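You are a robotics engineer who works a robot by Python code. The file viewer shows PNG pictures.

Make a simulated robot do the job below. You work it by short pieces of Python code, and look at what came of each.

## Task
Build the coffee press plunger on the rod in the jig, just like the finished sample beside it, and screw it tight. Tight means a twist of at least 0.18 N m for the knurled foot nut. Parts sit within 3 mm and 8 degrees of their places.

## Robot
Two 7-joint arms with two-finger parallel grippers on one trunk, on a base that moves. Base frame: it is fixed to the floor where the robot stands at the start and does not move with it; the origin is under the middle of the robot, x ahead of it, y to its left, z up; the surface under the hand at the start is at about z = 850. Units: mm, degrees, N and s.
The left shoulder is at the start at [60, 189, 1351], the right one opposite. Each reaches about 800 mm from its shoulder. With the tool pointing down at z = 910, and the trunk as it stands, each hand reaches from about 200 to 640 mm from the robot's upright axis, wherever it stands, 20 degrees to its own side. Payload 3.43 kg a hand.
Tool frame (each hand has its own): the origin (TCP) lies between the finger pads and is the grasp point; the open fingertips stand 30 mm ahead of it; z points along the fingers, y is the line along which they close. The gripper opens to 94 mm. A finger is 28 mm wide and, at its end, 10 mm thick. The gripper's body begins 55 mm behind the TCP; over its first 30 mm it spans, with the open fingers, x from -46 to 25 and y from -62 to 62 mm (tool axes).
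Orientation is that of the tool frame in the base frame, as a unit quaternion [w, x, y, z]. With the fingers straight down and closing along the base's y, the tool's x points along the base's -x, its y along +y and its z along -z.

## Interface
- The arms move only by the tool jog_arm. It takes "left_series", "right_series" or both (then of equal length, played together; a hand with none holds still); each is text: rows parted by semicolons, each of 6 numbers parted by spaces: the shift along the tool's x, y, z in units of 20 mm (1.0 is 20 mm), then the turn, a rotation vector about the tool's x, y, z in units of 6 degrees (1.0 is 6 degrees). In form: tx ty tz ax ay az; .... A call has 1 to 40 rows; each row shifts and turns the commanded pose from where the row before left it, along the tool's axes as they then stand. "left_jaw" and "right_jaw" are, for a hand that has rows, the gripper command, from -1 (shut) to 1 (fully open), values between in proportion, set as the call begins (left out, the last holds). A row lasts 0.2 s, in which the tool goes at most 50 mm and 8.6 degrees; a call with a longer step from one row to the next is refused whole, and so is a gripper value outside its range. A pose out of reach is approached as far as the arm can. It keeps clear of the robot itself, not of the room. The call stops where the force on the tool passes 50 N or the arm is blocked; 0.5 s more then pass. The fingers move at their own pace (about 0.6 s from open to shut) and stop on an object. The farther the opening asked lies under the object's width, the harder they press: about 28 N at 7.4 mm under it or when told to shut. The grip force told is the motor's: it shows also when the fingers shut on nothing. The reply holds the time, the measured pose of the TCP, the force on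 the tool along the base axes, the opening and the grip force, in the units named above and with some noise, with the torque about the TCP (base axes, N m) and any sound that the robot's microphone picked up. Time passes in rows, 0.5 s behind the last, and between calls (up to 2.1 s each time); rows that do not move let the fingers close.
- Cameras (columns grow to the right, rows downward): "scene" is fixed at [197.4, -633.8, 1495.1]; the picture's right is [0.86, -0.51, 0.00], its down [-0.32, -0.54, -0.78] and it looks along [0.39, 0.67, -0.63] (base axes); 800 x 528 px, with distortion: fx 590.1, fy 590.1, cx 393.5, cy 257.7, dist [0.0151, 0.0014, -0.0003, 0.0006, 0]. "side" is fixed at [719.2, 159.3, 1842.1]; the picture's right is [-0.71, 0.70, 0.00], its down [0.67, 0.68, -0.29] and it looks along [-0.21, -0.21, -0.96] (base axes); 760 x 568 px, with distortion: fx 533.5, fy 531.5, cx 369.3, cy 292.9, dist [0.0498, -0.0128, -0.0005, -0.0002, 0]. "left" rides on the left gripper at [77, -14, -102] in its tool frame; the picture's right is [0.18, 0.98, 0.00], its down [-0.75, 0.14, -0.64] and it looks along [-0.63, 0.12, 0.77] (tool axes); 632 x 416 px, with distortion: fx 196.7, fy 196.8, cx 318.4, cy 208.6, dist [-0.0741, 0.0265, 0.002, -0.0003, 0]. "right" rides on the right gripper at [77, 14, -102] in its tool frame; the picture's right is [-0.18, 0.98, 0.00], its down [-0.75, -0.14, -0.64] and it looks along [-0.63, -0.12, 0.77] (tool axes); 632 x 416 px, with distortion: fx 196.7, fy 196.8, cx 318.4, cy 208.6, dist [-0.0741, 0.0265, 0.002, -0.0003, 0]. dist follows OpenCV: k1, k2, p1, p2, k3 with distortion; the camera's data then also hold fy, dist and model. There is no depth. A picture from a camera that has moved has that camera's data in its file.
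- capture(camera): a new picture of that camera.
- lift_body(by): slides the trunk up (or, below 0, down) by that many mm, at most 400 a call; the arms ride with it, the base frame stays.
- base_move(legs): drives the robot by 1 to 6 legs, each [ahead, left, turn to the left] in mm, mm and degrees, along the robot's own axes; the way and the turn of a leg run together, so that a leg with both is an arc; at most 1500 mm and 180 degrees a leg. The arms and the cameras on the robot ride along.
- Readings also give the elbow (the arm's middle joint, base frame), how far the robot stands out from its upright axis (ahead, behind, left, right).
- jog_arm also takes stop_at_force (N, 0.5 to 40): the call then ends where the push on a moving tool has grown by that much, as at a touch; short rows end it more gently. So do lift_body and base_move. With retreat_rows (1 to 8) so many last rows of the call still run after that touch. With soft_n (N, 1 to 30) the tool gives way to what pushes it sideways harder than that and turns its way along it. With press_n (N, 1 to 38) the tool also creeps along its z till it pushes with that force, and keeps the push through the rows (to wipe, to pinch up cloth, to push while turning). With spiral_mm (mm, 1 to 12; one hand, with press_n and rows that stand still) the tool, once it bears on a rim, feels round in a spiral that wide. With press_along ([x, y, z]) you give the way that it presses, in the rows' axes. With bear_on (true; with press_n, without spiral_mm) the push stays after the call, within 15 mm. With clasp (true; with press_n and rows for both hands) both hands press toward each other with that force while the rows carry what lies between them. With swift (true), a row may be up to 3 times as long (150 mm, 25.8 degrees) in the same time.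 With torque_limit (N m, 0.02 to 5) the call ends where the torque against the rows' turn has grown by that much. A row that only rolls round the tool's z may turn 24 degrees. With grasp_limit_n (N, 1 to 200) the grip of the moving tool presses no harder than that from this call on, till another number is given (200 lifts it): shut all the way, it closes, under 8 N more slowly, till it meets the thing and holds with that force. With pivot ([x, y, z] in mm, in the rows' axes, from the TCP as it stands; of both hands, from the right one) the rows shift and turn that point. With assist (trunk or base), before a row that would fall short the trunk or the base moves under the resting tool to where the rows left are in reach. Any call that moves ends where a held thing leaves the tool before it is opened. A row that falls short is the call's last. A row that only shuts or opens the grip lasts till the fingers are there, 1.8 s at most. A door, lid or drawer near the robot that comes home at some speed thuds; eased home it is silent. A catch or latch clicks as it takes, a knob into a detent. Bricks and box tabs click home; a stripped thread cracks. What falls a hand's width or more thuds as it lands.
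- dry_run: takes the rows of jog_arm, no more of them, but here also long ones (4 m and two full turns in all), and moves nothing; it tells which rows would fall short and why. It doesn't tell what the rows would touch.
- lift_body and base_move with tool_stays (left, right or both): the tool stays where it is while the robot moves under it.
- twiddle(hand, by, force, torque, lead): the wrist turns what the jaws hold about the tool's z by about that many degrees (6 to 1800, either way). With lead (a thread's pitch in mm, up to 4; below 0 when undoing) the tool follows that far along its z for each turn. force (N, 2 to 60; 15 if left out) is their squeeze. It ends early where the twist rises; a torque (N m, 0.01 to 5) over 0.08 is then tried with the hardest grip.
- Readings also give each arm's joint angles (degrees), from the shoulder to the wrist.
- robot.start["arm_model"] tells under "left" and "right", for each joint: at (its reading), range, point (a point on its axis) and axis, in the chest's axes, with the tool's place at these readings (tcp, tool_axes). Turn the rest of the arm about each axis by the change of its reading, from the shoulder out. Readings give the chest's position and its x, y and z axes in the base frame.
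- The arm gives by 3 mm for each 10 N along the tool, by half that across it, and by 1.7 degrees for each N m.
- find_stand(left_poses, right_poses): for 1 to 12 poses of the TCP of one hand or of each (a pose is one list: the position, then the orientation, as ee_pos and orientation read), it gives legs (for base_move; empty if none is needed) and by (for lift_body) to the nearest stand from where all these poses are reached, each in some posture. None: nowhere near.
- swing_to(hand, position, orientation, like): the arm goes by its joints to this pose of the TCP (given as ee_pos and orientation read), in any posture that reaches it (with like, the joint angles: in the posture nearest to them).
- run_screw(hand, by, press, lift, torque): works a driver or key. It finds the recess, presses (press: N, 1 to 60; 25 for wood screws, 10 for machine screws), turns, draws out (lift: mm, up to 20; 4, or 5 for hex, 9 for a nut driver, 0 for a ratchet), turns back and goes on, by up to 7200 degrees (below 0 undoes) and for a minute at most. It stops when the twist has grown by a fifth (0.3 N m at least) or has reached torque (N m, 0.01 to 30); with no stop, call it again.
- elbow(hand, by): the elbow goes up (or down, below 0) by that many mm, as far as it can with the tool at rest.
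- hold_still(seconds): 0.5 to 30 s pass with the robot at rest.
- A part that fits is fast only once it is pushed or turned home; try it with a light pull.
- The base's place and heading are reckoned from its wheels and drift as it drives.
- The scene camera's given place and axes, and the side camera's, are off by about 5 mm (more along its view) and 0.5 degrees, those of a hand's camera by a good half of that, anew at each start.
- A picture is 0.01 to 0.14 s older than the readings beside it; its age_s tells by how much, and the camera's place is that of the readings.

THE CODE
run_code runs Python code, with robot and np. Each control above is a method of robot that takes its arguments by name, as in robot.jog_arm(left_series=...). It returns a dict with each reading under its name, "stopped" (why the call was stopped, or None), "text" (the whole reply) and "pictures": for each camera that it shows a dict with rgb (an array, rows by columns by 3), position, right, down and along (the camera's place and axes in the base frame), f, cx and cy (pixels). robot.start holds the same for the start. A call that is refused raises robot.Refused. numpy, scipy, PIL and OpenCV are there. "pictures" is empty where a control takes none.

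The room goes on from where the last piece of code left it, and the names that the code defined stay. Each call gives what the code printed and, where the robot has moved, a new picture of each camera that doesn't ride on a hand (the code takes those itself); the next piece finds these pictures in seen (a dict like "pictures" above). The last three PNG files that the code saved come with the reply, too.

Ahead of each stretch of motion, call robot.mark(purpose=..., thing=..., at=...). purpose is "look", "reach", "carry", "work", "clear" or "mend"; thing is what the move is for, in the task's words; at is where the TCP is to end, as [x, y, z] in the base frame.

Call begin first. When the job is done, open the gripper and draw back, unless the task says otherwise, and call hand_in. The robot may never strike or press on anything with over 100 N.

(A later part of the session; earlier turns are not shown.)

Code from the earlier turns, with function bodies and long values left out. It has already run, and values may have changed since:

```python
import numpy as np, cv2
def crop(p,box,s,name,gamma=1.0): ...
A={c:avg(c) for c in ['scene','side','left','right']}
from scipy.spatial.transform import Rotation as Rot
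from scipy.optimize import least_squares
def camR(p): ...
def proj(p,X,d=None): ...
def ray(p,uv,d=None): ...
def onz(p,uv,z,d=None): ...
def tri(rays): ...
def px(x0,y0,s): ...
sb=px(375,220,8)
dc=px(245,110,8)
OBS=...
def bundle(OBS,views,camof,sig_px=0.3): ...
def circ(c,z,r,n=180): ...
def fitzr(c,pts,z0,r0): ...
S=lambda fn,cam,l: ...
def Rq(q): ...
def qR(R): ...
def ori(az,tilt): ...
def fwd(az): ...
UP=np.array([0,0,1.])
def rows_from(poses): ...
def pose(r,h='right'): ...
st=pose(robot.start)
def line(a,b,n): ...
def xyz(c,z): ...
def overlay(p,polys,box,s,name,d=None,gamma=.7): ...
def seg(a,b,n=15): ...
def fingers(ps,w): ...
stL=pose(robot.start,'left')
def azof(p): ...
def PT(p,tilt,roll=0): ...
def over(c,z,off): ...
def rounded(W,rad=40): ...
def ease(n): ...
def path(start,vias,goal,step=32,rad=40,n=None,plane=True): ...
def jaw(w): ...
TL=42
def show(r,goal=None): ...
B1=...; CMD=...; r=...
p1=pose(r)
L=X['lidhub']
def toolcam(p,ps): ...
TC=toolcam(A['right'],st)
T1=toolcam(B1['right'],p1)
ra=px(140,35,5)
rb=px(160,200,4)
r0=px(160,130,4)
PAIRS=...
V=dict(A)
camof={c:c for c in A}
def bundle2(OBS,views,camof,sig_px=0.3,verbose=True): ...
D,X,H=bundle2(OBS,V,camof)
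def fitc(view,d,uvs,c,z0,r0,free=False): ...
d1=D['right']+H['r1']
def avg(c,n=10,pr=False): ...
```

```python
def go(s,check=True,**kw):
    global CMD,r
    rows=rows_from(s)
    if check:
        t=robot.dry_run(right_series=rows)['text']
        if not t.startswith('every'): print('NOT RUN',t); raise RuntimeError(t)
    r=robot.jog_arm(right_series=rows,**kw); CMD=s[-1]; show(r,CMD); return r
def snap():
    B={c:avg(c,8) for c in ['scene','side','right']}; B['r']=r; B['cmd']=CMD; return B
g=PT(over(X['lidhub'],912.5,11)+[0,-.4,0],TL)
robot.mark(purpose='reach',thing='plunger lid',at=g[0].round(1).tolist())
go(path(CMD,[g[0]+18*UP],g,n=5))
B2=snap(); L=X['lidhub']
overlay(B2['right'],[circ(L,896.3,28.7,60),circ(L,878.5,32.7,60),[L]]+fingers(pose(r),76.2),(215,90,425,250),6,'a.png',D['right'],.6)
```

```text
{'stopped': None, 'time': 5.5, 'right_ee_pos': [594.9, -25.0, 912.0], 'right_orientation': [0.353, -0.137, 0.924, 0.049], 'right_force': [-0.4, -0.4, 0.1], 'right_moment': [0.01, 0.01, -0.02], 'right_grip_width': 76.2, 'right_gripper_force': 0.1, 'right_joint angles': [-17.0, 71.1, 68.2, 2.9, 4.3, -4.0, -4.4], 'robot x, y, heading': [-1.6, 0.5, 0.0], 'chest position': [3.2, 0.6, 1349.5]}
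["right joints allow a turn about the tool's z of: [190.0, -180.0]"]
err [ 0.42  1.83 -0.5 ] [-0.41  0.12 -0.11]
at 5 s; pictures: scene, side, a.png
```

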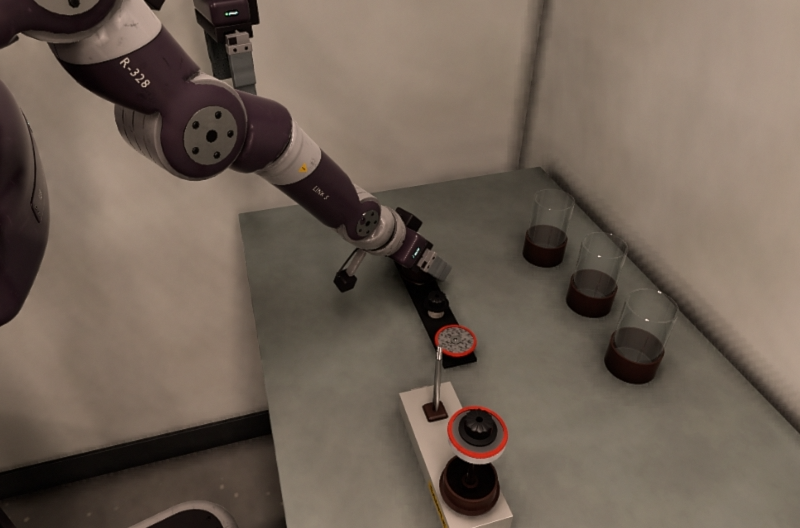

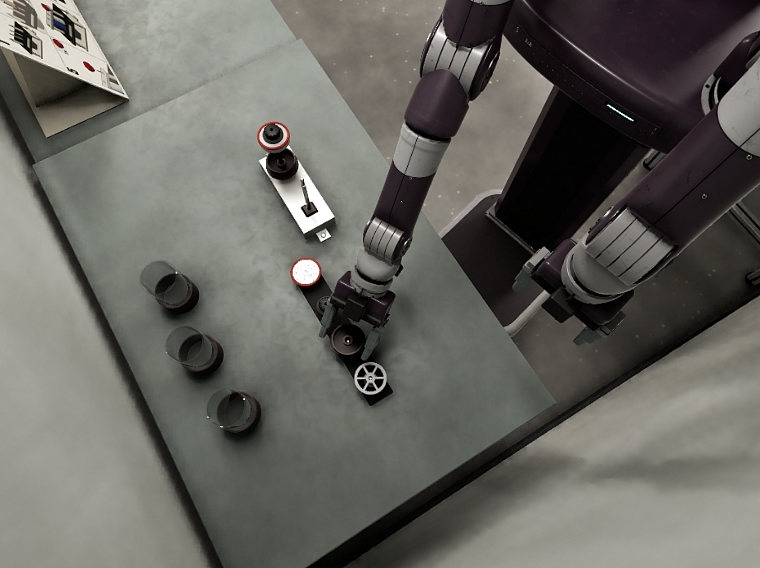

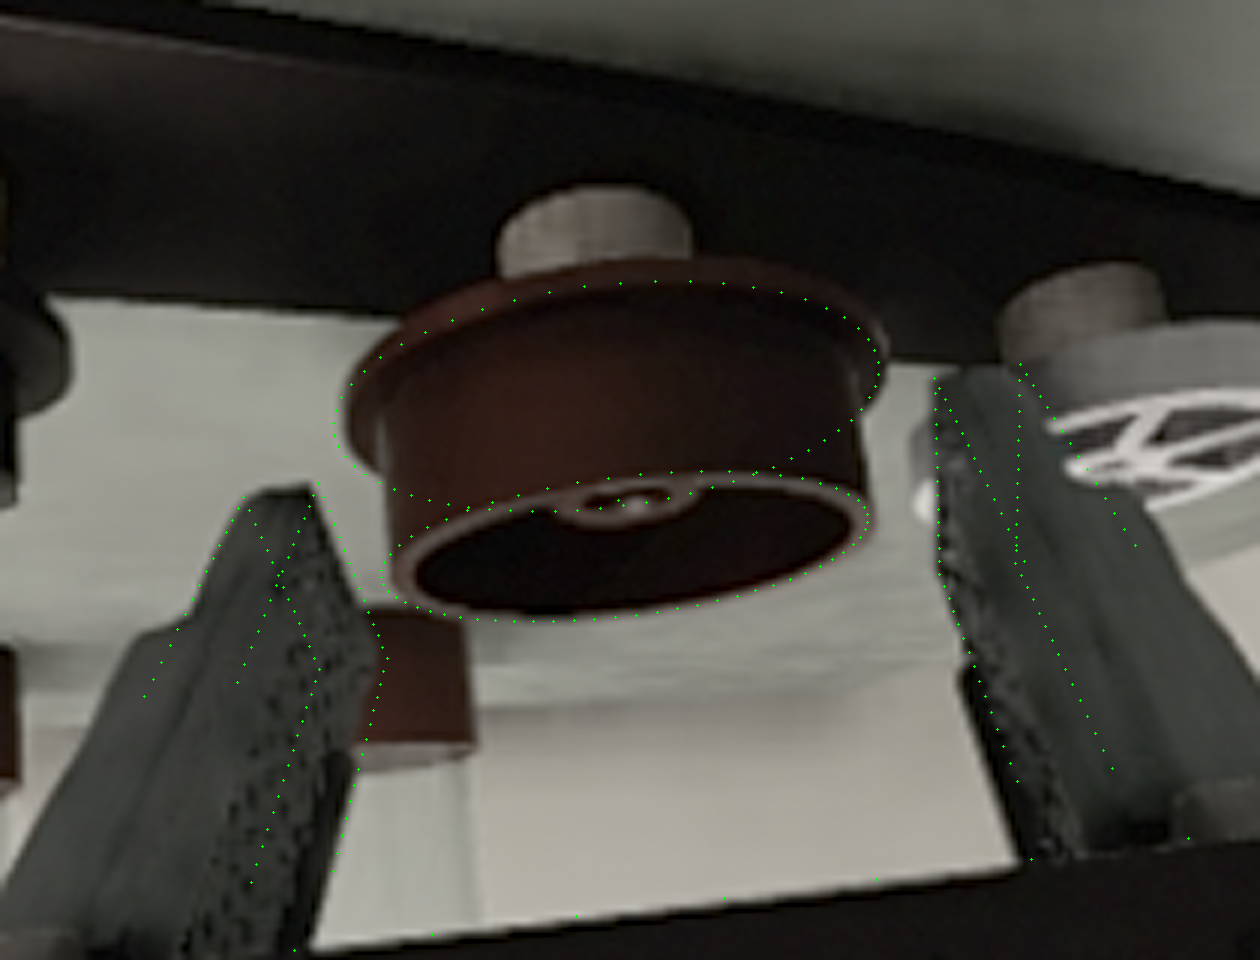

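```python
def campose(p):
    R=camR(p).T@camR(TC); return p['position']-R@TC['position'],R
print(campose(B2['right'])[0])
go([CMD,CMD],check=False,right_jaw=-1)
B3=snap(); print(campose(B3['right'])[0])
overlay(B3['right'],[circ(L,896.3,28.7,60),circ(L,878.5,32.7,60),[L]]+fingers(campose(B3['right']),r['right_grip_width']),(215,90,425,250),6,'a.png',D['right'],.6)
```

```text
[594.99919254 -25.86220583 911.45639196]
{'stopped': None, 'time': 6.7, 'right_ee_pos': [594.9, -24.9, 911.9], 'right_orientation': [0.352, -0.138, 0.925, 0.05], 'right_force': [0.4, 0.7, 0.7], 'right_mean force': [0.37, -0.19, 0.16], 'right_moment': [0.0, -0.01, -0.01], 'right_grip_width': 56.9, 'right_gripper_force': 28.0, 'right_joint angles': [-17.1, 71.1, 68.0, 3.0, 4.6, -3.9, -4.7], 'robot x, y, heading': [-1.6, 0.5, 0.0], 'chest position': [3.0, 0.7, 1349.5]}
["right joints allow a turn about the tool's z of: [190.0, -180.0]"]
err [ 0.42  1.93 -0.6 ] [-0.36  0.28  0.03]
[594.60409289 -26.563329   911.30313273]
at 7 s; pictures: scene, side, a.png
```

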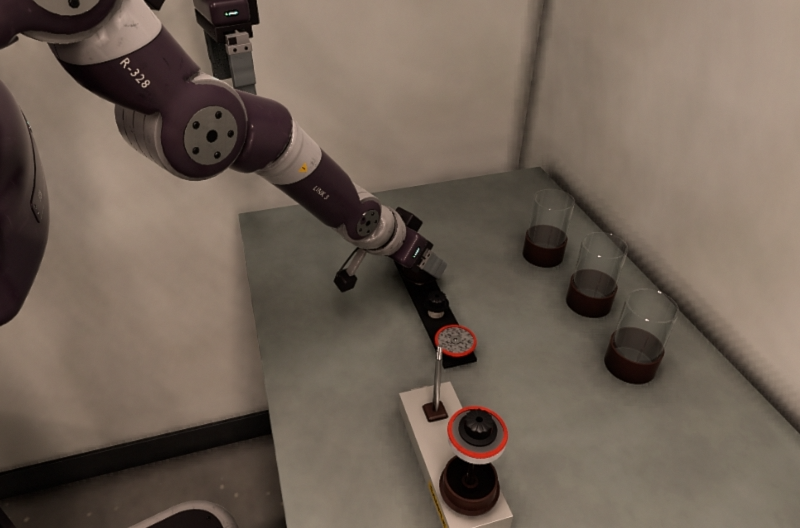

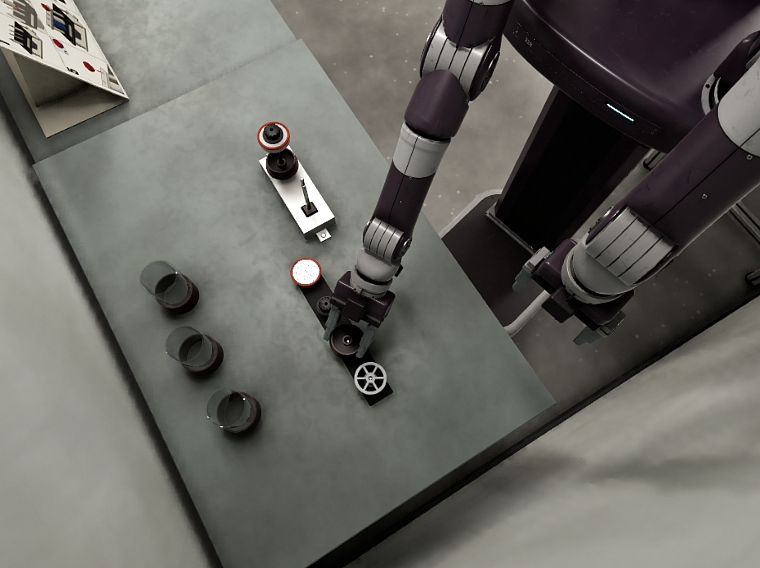

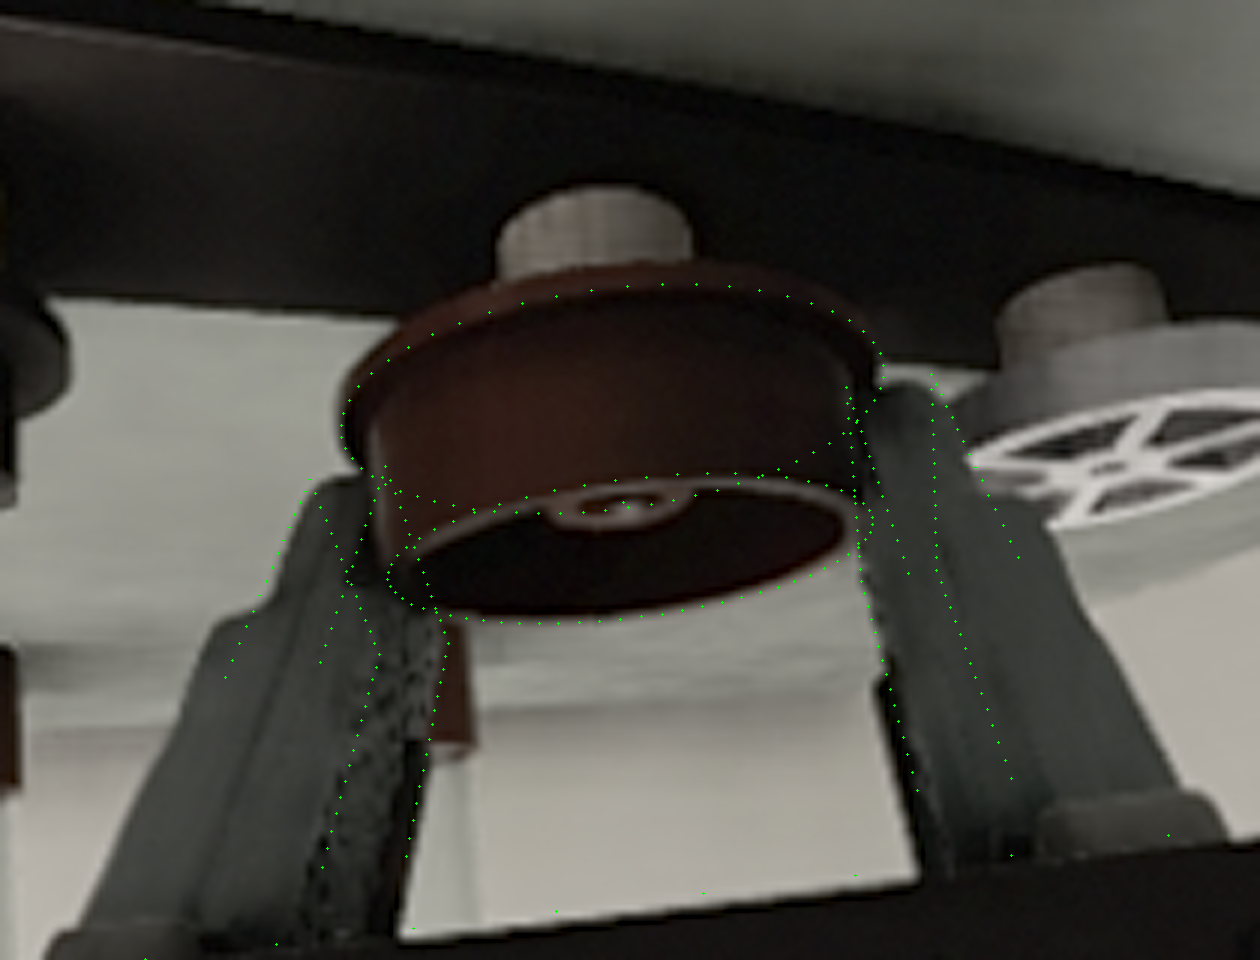

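```python
CMD=pose(r)
g=PT(over(X['tip'],1050,11),TL)
robot.mark(purpose='carry',thing='plunger lid',at=over(X['tip'],922,11).round(1).tolist())
s=path(CMD,[CMD[0]+55*UP,g[0]+[30,58,6]],g,step=34,rad=40)
print(len(s),[q[0].round().tolist() for q in s])
go(s)
B4=snap(); print(campose(B4['right'])[0])
crop(B4['right'],(0,0,632,416),2,'a.png',.7)
overlay(B4['right'],[seg(X['tip'],X['rodbase'],30)],(215,20,425,220),6,'b.png',D['right'],.6)
crop(B4['scene'],(380,270,500,430),8,'c.png',.6)
```

```text
15 [[595.0, -25.0, 912.0], [595.0, -25.0, 920.0], [595.0, -25.0, 935.0], [593.0, -29.0, 958.0], [581.0, -49.0, 978.0], [568.0, -74.0, 991.0], [554.0, -99.0, 1003.0], [540.0, -123.0, 1015.0], [526.0, -148.0, 1027.0], [512.0, -173.0, 1039.0], [498.0, -199.0, 1049.0], [483.0, -226.0, 1053.0], [472.0, -246.0, 1052.0], [465.0, -260.0, 1051.0], [462.0, -267.0, 1050.0]]
{'stopped': None, 'time': 10.5, 'right_ee_pos': [460.7, -269.4, 1051.5], 'right_orientation': [0.355, 0.09, 0.93, -0.036], 'right_force': [-0.1, 0.4, -0.4], 'right_moment': [-0.01, 0.0, -0.05], 'right_grip_width': 56.9, 'right_gripper_force': 27.8, 'right_joint angles': [11.4, 2.7, 96.2, 64.4, -0.3, -25.1, -0.1], 'robot x, y, heading': [-1.6, 0.5, 0.0], 'chest position': [1.8, -1.0, 1354.3]}
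["right joints allow a turn about the tool's z of: [170.0, -170.0]"]
err [-0.93 -2.45  1.5 ] [-0.13  0.23 -0.02]
[ 460.29728508 -268.71883793 1050.6878448 ]
at 10 s; pictures: scene, side, a.png, b.png, c.png
```

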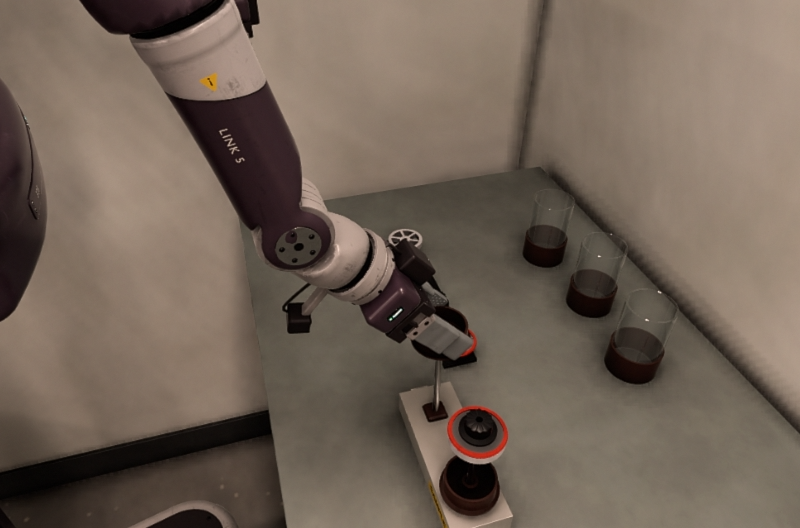

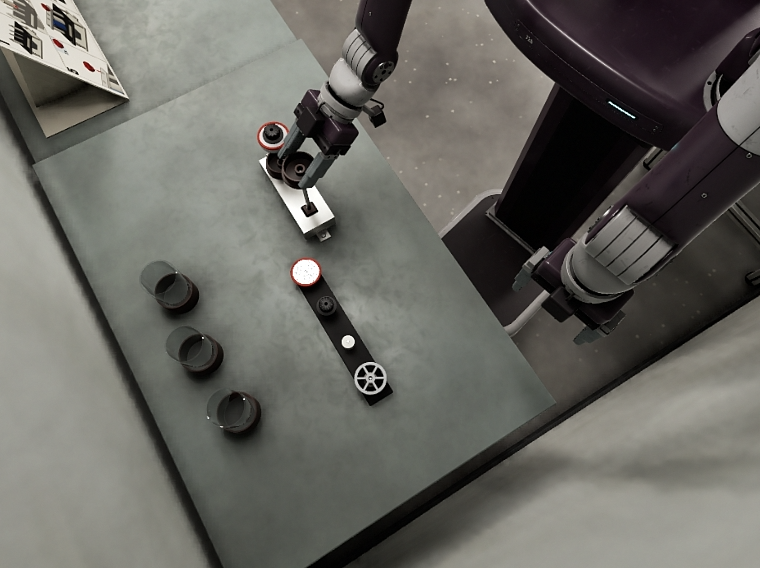

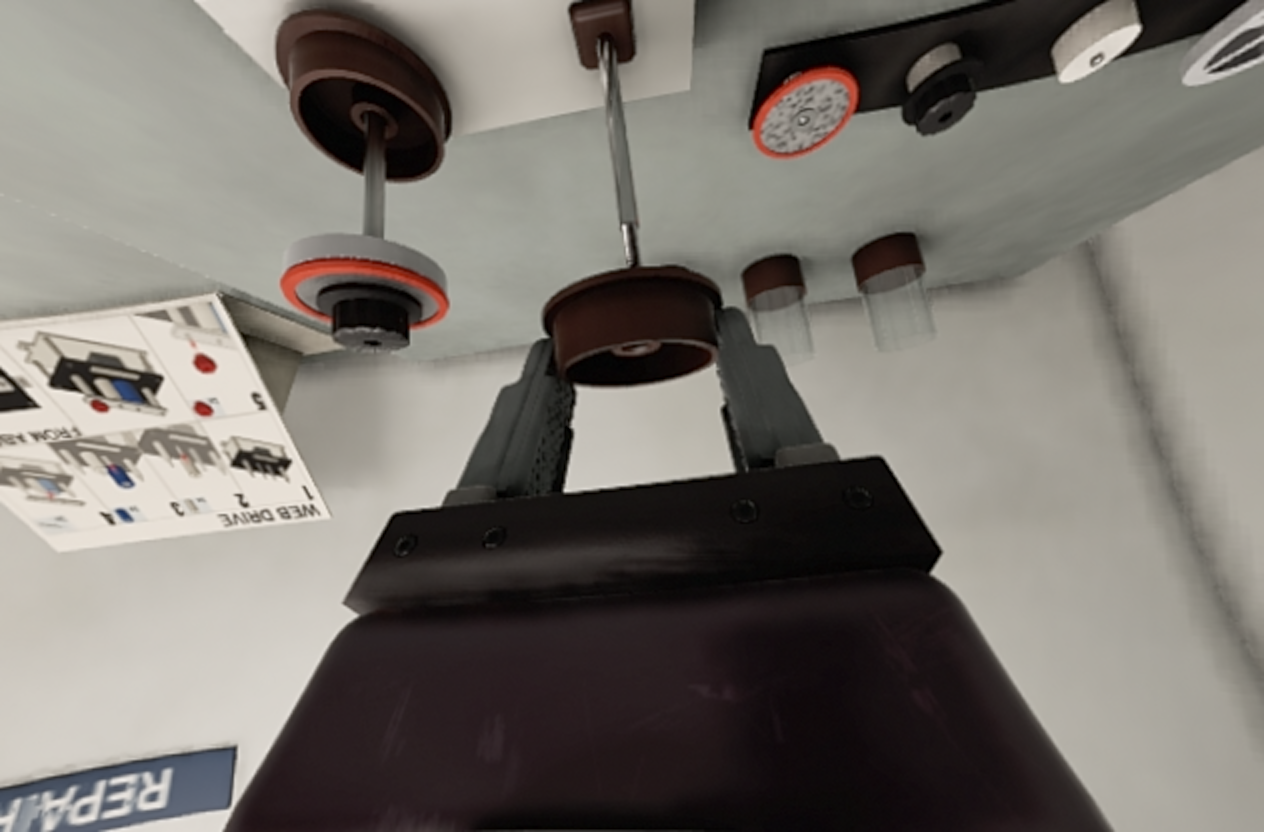

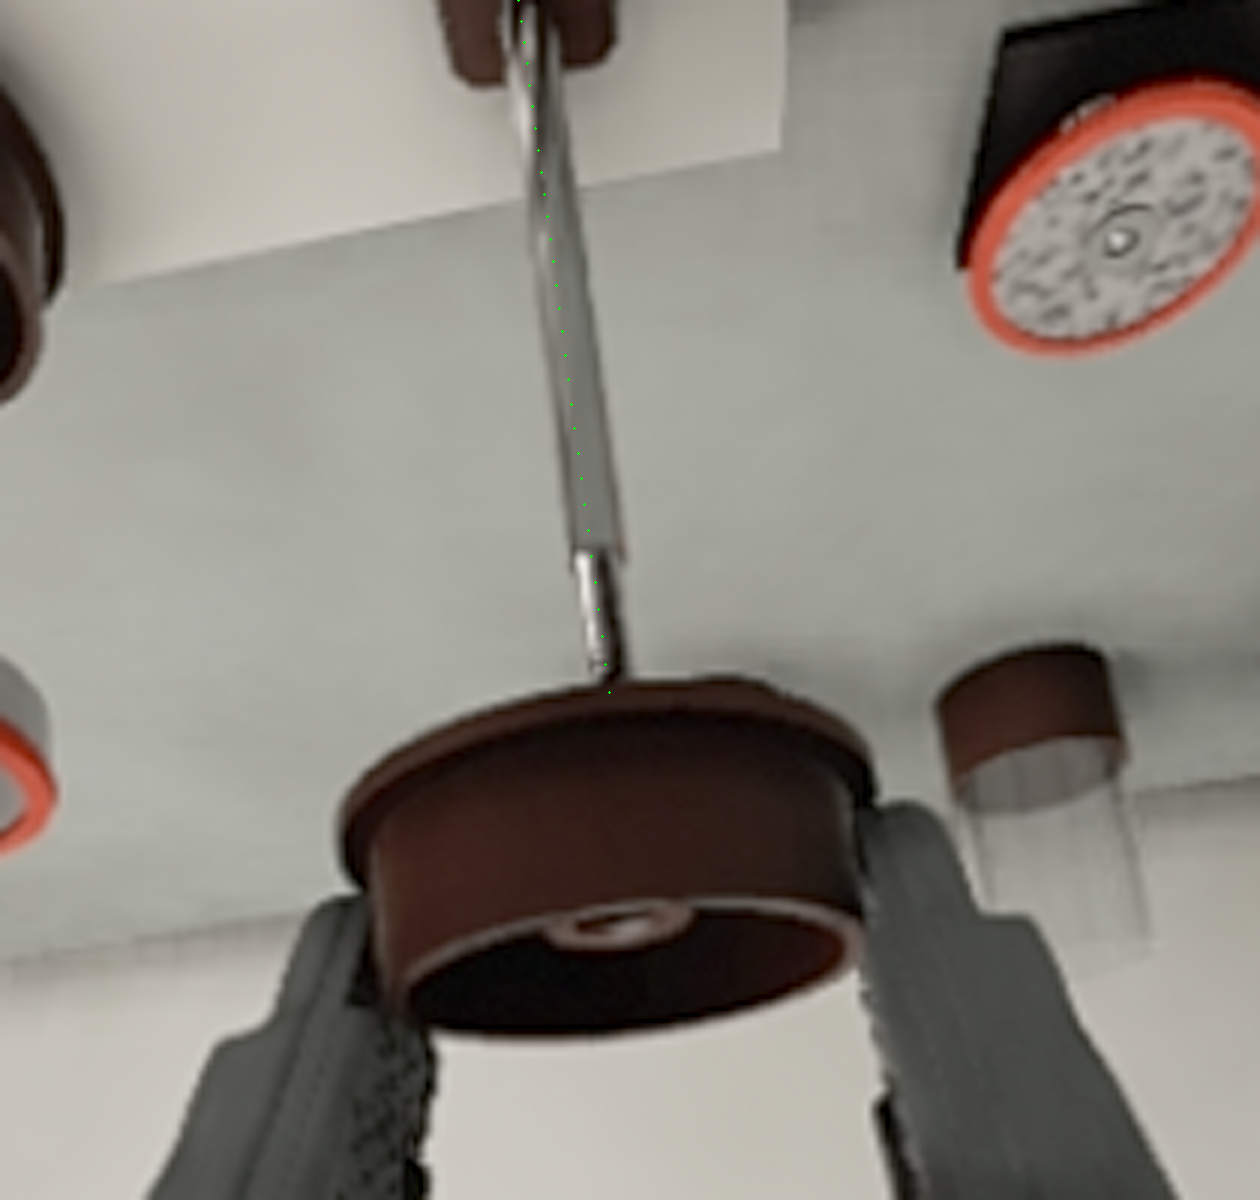

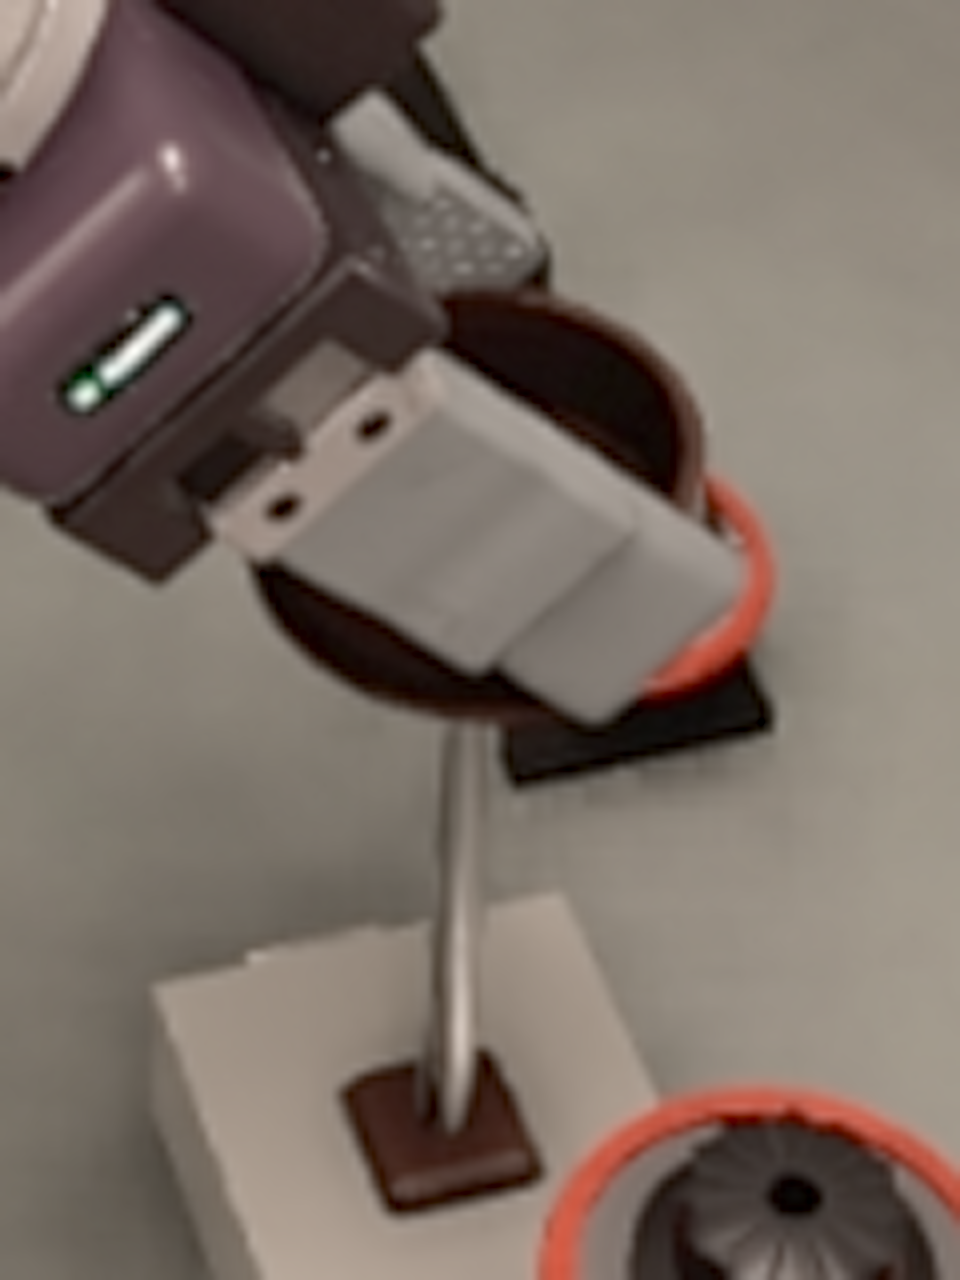

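```python
crop(B4['side'],(265,130,335,225),12,'a.png',.6)
crop(B4['right'],(125,0,245,185),7,'b.png',.6)
crop(B4['right'],(270,0,590,90),5,'c.png',.6)
```

```text
at 10 s; pictures: a.png, b.png, c.png
```

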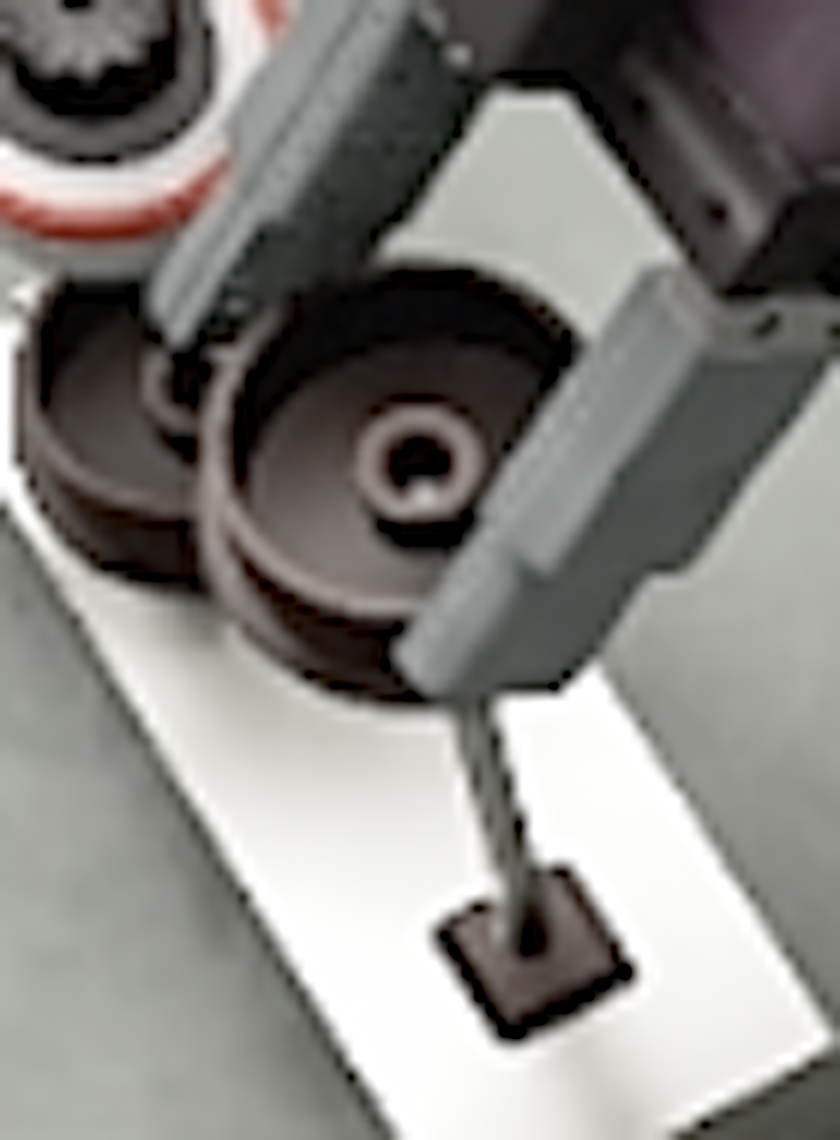

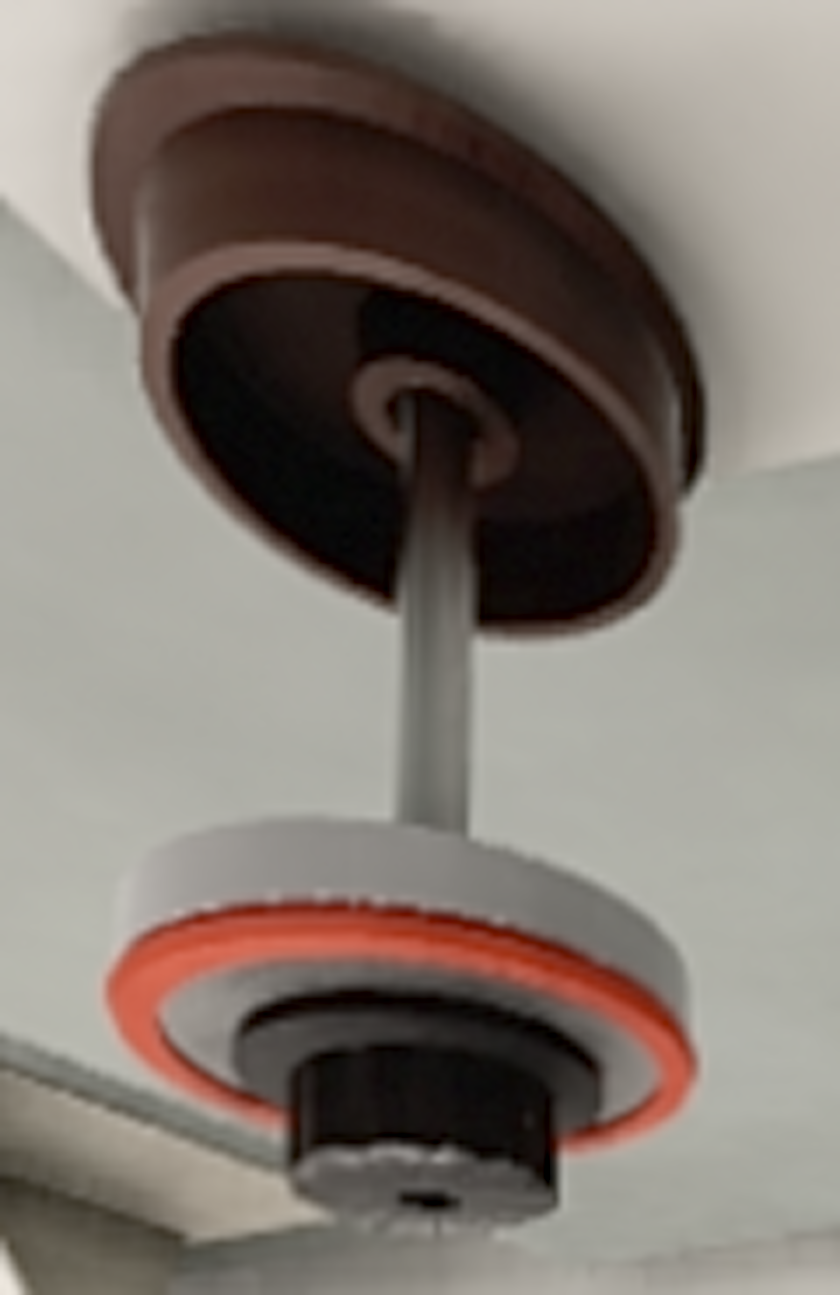

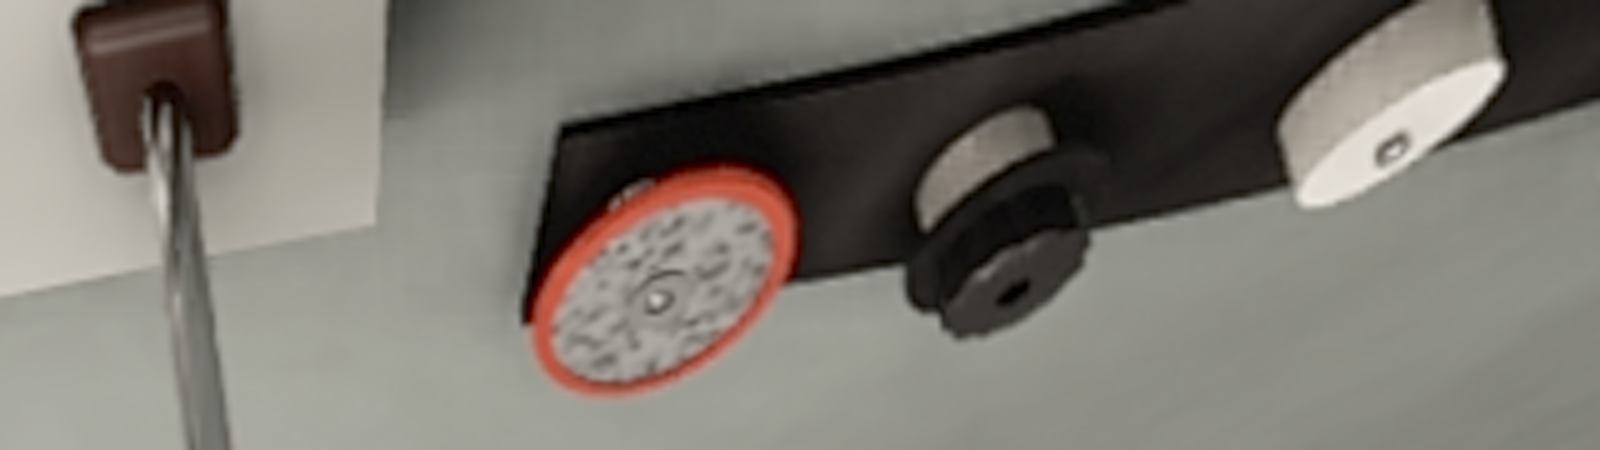

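```python
q1=px(265,130,12); q2=px(125,0,7); q3=px(270,0,5); q4=px(215,20,6); q5=px(380,270,8)
V['r4']=B4['right']; camof['r4']='right'; V['r3']=B3['right']; camof['r3']='right'
OBS['spoke']['r3']=px(215,90,6)(1106,468)
OBS['mesh']['r4']=q3(657,298); OBS['nut']['r4']=q3(1013,293); OBS['j1']['r4']=q3(376,224); OBS['rodbase']['r4']=q3(162,100)
OBS['snut']['r4']=q2(430,1199); OBS['slidhub']['r4']=q2(436,421)
OBS['shoulder']={'scene':sb(510,1113),'side':dc(468,603),'r4':q4(596,556)}
OBS['heldhub']={'side':q1(419,461),'r4':q4(620,922)}
D,X,H=bundle2(OBS,V,camof)
d4=D['right']+H['r4']
def axisR(a,b): return Rot.from_rotvec(np.radians([a,b,0])).as_matrix()
def cdist(view,d,uvs,c,Rm,dz,rad):
    Q=proj(view,circ([0,0],dz,rad,720)@Rm.T+c,d); ctr=Q.mean(0); out=[]
    for uv in uvs:
        i=np.argmin(np.linalg.norm(Q-uv,axis=1)); t=Q[(i+1)%720]-Q[i-1]; n=np.array([t[1],-t[0]]); n/=np.linalg.norm(n)
        if n@(Q[i]-ctr)<0: n=-n
        out.append(n@(uv-Q[i]))
    return out
M=lambda fn,l:[np.array(fn(*q)) for q in l]
def flid(x):
    c=x[:3]; Rm=axisR(x[3],x[4]); rs,rf=x[5:7]
    res=list(proj(V['side'],c,D['side'])[0]-q1(419,461))*2+list(proj(V['r4'],c,d4)[0]-q4(620,922))
    res+=cdist(V['r4'],d4,M(q4,[(381,1005),(530,1040),(865,940),(730,896),(480,933),(750,1007),(620,901)]),c,Rm,7.3,rs)
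    res+=cdist(V['r4'],d4,M(q4,[(450,724),(550,691),(830,715),(360,780)]),c,Rm,-13.5,rf)
    res+=cdist(V['r4'],d4,M(q4,[(336,845),(650,708),(500,733),(879,795)]),c,Rm,-10.4,rf)
    res+=cdist(V['scene'],D['scene'],M(q5,[(470,290),(600,308),(680,375),(706,460)]),c,Rm,7.3,rs)
    res+=cdist(V['scene'],D['scene'],M(q5,[(256,590),(310,668),(400,711),(480,722)]),c,Rm,-13.5,rf)
    res+=cdist(V['side'],D['side'],M(q1,[(420,258),(530,295),(203,440),(370,622)]),c,Rm,7.3,rs)
    res+=cdist(V['side'],D['side'],M(q1,[(400,703),(280,667),(215,590)]),c,Rm,-13.5,rf)
    return res
s_=least_squares(flid,np.r_[X['heldhub'],0,0,28.7,32.7]); print(s_.x.round(2),np.round(s_.fun,1))
print('hole bottom',s_.x[:3]+axisR(*s_.x[3:5])@[0,0,-15])
```

```text
spoke [624.7  55.  881.2] [1.1 0.7 0.9] {'scene': [0.0, 0.1], 'side': [-0.0, -0.1], 'left': [0.1, -0.0], 'right': [0.1, 0.2], 'r1': [-0.1, -0.1], 'r3': [0.0, 0.1]}
lidhub [605.8 -23.1 888.4] [1.1 0.5 0.9] {'scene': [-0.0, 0.1], 'side': [-0.1, 0.0], 'left': [-0.2, -0.1], 'r1': [0.1, 0.1]}
nut [ 586.7 -100.8  889.7] [1.  0.4 0.8] {'scene': [-0.1, 0.1], 'side': [-0.1, -0.0], 'r1': [0.0, -0.1], 'r4': [0.1, 0.2]}
mesh [ 567.8 -178.5  874.6] [1.1 0.5 1. ] {'scene': [-0.0, 0.1], 'side': [0.1, -0.1], 'left': [-0.1, 0.4], 'right': [0.0, 0.2], 'r4': [0.0, -0.1]}
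tip [ 473.4 -269.1  996.8] [1.  0.5 0.9] {'scene': [0.0, 0.0], 'side': [0.1, 0.2], 'left': [-0.1, 0.0], 'right': [0.1, -0.1]}
rodbase [ 473.7 -269.1  883.2] [1.  0.5 1.1] {'scene': [0.1, -0.1], 'side': [0.1, 0.1], 'left': [0.1, -0.2], 'right': [0.3, -0.1], 'r4': [-0.2, 0.1]}
snut [ 448.  -375.9 1008.2] [1.  0.7 0.9] {'scene': [-0.1, 0.2], 'side': [0.0, 0.1], 'r4': [0.1, 0.1]}
slidhub [ 447.8 -376.3  899. ] [1.1 0.7 1.1] {'scene': [0.2, -0.1], 'side': [0.0, 0.0], 'right': [0.3, -0.3], 'r4': [-0.1, 0.0]}
j1 [ 517.4 -238.3  878.3] [1.1 0.5 1. ] {'scene': [-0.1, -0.1], 'side': [-0.3, -0.3], 'left': [0.3, -0.1], 'right': [-0.3, 0.2], 'r4': [0.1, -0.1]}
j2 [ 449.3 -221.8  877.3] [1.  0.5 1.1] {'scene': [-0.2, 0.1], 'side': [-0.0, -0.0], 'left': [-0.1, 0.5], 'right': [-0.1, -0.1]}
j3 [ 472.2 -423.4  877.4] [1.2 0.9 1.4] {'scene': [0.0, -0.0], 'side': [0.0, -0.0]}
bolt [ 485.8 -219.1  852. ] [1.1 0.7 1.5] {'side': [0.1, 0.1], 'left': [0.0, -0.2], 'right': [-0.1, 0.3]}
rk1 [610.4  99.4 852.7] [1.2 0.8 1. ] {'scene': [-0.0, -0.3], 'side': [0.2, 0.1], 'left': [-0.0, -0.1], 'right': [-0.2, -0.2], 'r1': [-0.1, 0.0]}
shoulder [ 473.6 -269.   977.2] [1.  0.5 0.9] {'scene': [0.2, -0.3], 'side': [-0.1, -0.4], 'r4': [0.0, -0.2]}
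heldhub [ 470.9 -271.2 1028.4] [1.1 0.5 0.8] {'side': [0.1, 0.1], 'r4': [-0.0, 0.0]}
left [-2.24  0.35 -1.57 -0.01 -0.11 -0.08]
right [-1.18  0.    0.65 -0.17 -0.29 -0.15]
scene [ 3.49  1.32 -1.65 -0.13 -0.18 -0.14]
side [-1.96 -1.28  0.28  0.2  -0.35  0.02]
left [-0.09  0.02 -0.03 -0.   -0.03 -0.02]
right [ 0.17  0.04  0.07 -0.06  0.06  0.07]
r1 [ 0.03 -0.26  0.08  0.03 -0.02 -0.01]
r4 [-0.13  0.11 -0.19  0.01 -0.01 -0.05]
r3 [ 0.06  0.14  0.   -0.03  0.01  0.01]
[ 23.4  45.9 -55.2] [-0.3 -0.2 -0.1  0.1]
[ 23.1  46.2 -72.9] [-0.1  0.3 -0.1 -0.2]
[ 23.8  38.8 -63. ] [ 0.2  0.3  0.1 -0.3]
[ 24.   21.3 -63.1] [ 0.2  0.1  0.2 -0.1]
[13.  38.2 29.6] [-0.5 -0.1 -0.4  0.1]
[-12.9  38.2  27.9] [ 0.3 -0.2  0.3  0.1]
[13.2 47.  29.5] [-0.2 -0.3 -0.2  0.3]
[ 4.71640e+02 -2.71530e+02  1.02834e+03  2.60000e-01  5.90000e-01
  2.91100e+01  3.26400e+01] [-0.4  0.2 -0.4  0.2 -0.2  0.3  0.2 -0.2 -0.8 -0.  -0.3 -0.8  0.2 -0.4
  0.2 -0.3 -0.5  0.3  0.4  0.2  0.4  0.2  1.3  0.6 -0.  -0.   0.6  0.
 -0.5 -0.1 -0.4 -0.1  0.3 -0.9 -0.2  0.1]
hole bottom [ 471.48712385 -271.45891753 1013.34199746]
at 10 s; pictures: none, as the robot has not moved
```

```python
def rel(ds,base=None):
    b=CMD if base is None else base
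    return [b]+[(b[0]+np.array(d,float),b[1]) for d in ds]
CMD=pose(r)
go(rel([(1.5,1.6,-3),(2.2,2.3,-7)]+[(2.2,2.3,-z) for z in (11,15,19,24,29,34,39,44,49,54,59,64)]),stop_at_force=6)
B5=snap()
overlay(B5['right'],[seg(X['tip'],X['rodbase'],30)],(215,50,425,250),6,'b.png',D['right'],.6)
crop(B5['side'],(265,130,335,225),12,'a.png',.6)
```

```text
{'stopped': None, 'time': 13.7, 'right_ee_pos': [463.9, -265.7, 986.1], 'right_orientation': [0.355, 0.09, 0.93, -0.036], 'right_force': [-0.4, -0.8, -0.1], 'right_moment': [-0.01, -0.02, 0.0], 'right_grip_width': 56.9, 'right_gripper_force': 28.7, 'right_joint angles': [10.6, 27.4, 84.4, 62.1, 0.7, -35.7, -0.3], 'robot x, y, heading': [-1.6, 0.5, 0.0], 'chest position': [2.8, -0.1, 1355.6]}
["right joints allow a turn about the tool's z of: [170.0, -170.0]"]
err [ 1.   1.4 -1.4] [0. 0. 0.]
at 14 s; pictures: scene, side, b.png, a.png
```

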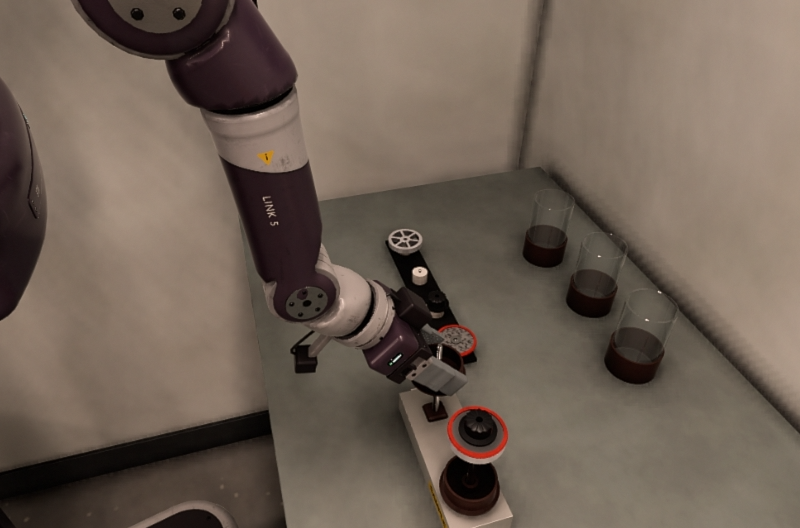

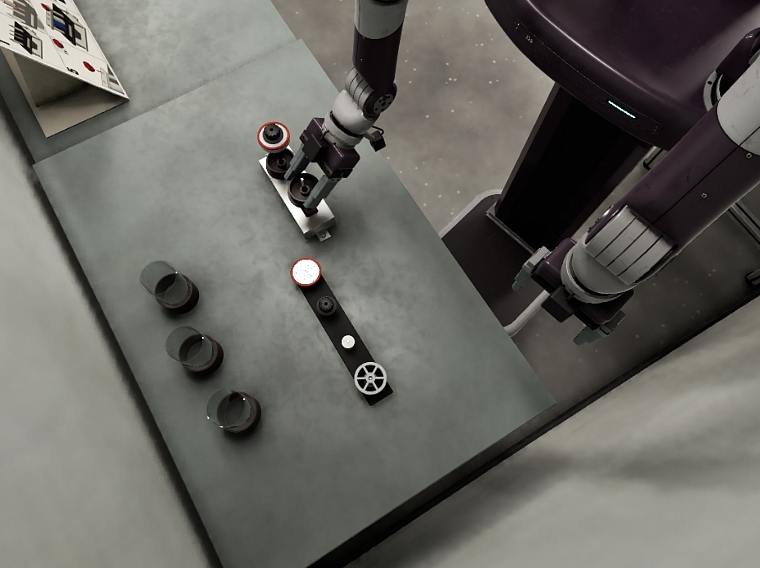

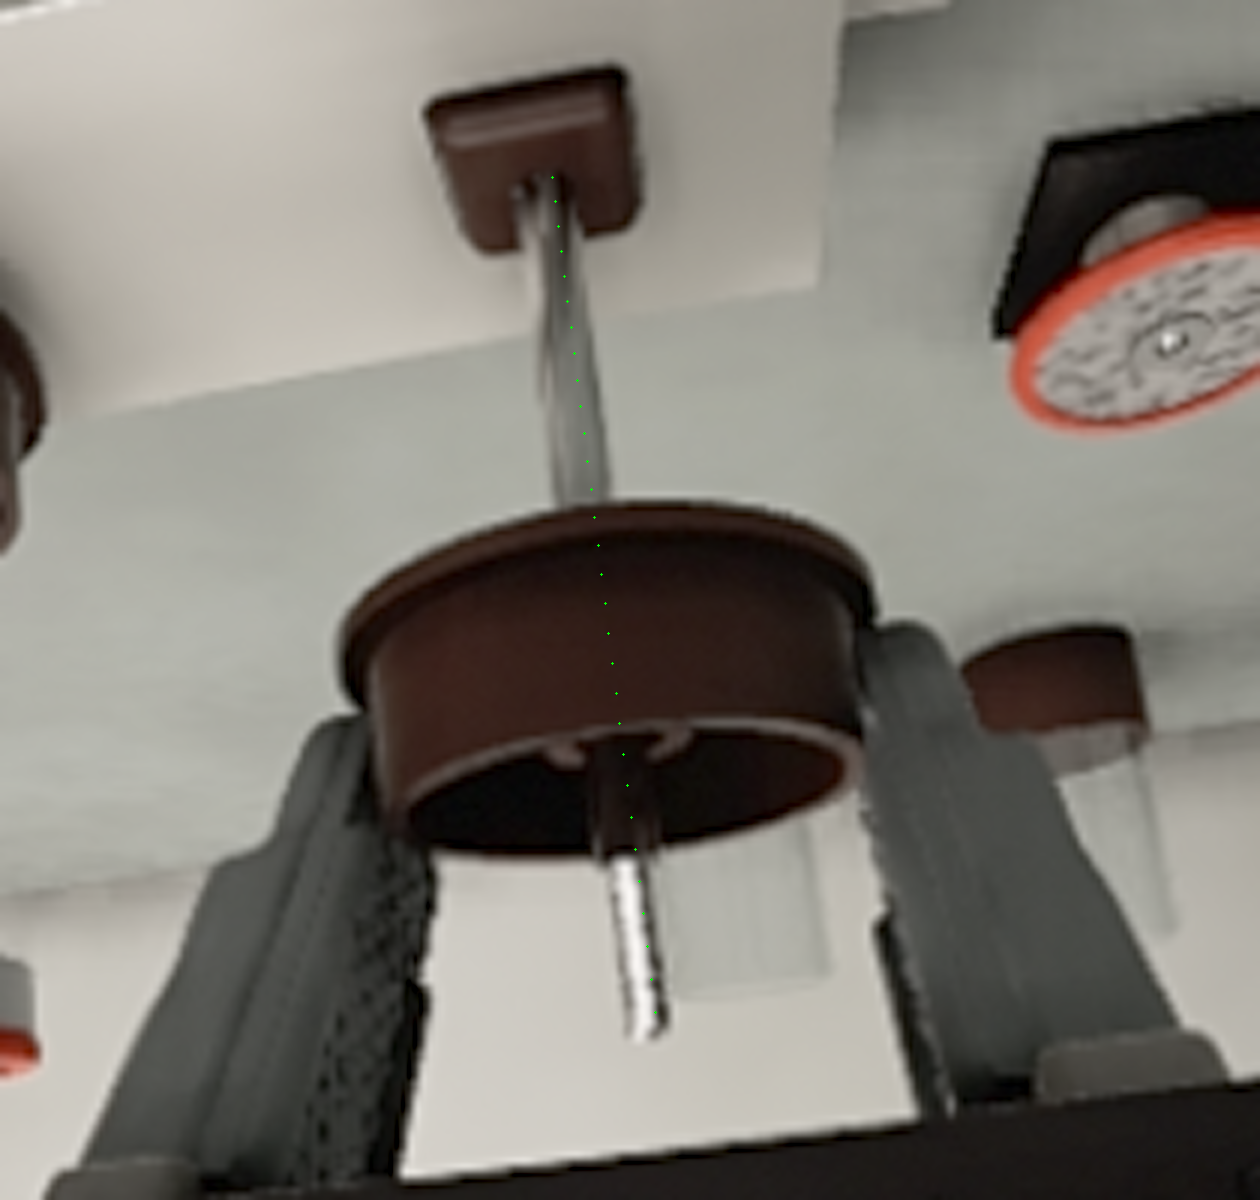

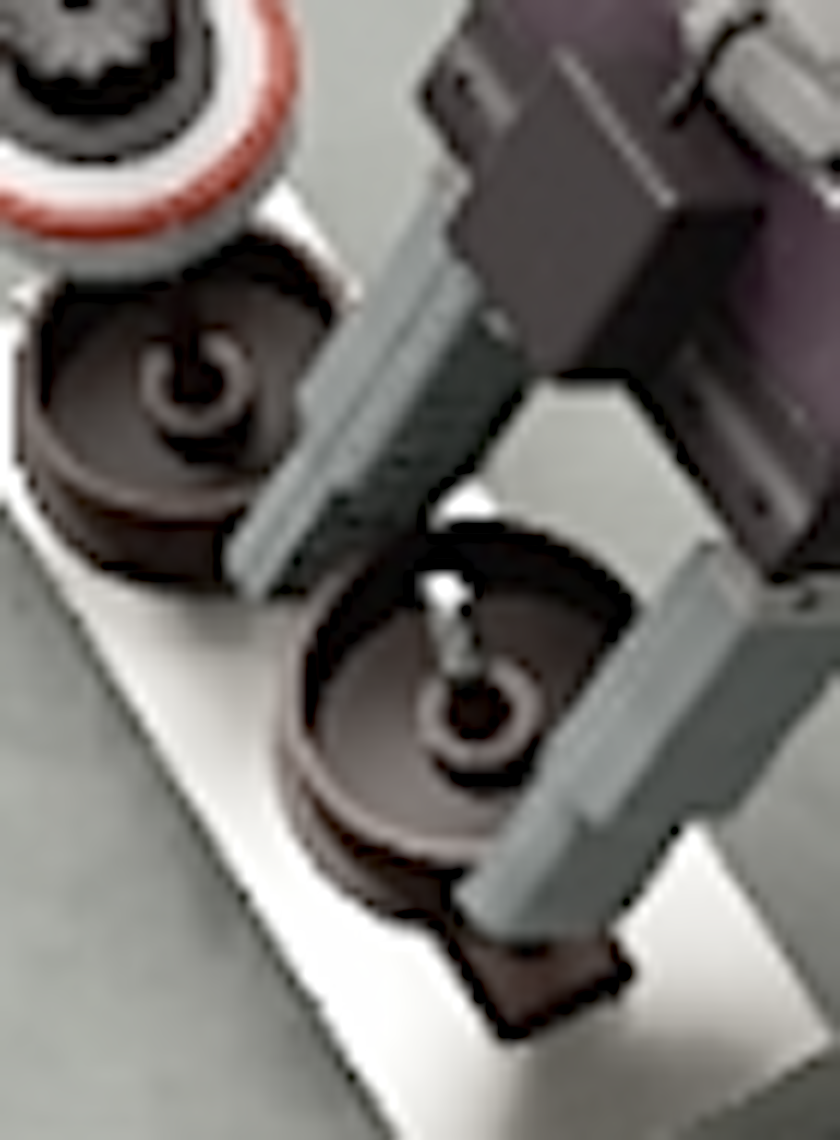

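```python
CMD=pose(r)
zs=list(range(5,61,5))+[62,63.2,64.2,65.2,66.2,67.2,68]
go(rel([(-.3,-.4,-z) for z in zs]),stop_at_force=4)
B6=snap()
crop(B6['right'],(0,0,632,416),2,'a.png',.6)
crop(B6['scene'],(380,320,520,480),7,'c.png',.6)
```

```text
{'stopped': "stopped in row 16 (right hand): the force on the tool changed by as much as was asked; the commanded pose now lies on the row's line, as far along as the tool got", 'time': 17.4, 'right_ee_pos': [461.7, -264.6, 924.2], 'right_orientation': [0.354, 0.09, 0.93, -0.036], 'right_force': [0.4, -1.4, 0.4], 'right_moment': [-0.03, 0.01, -0.01], 'right_grip_width': 56.9, 'right_gripper_force': 27.8, 'right_joint angles': [10.5, 45.1, 81.1, 50.3, 0.8, -38.4, -0.3], 'robot x, y, heading': [-1.6, 0.5, 0.0], 'chest position': [2.9, -0.3, 1355.6]}
["right joints allow a turn about the tool's z of: [170.0, -170.0]", "stopped in row 16 (right hand): the force on the tool changed by as much as was asked; the commanded pose now lies on the row's line, as far along as the tool got"]
err [-1.9  1.5  6.1] [ 0.01  0.11 -0.  ]
at 17 s; pictures: scene, side, a.png, c.png
```

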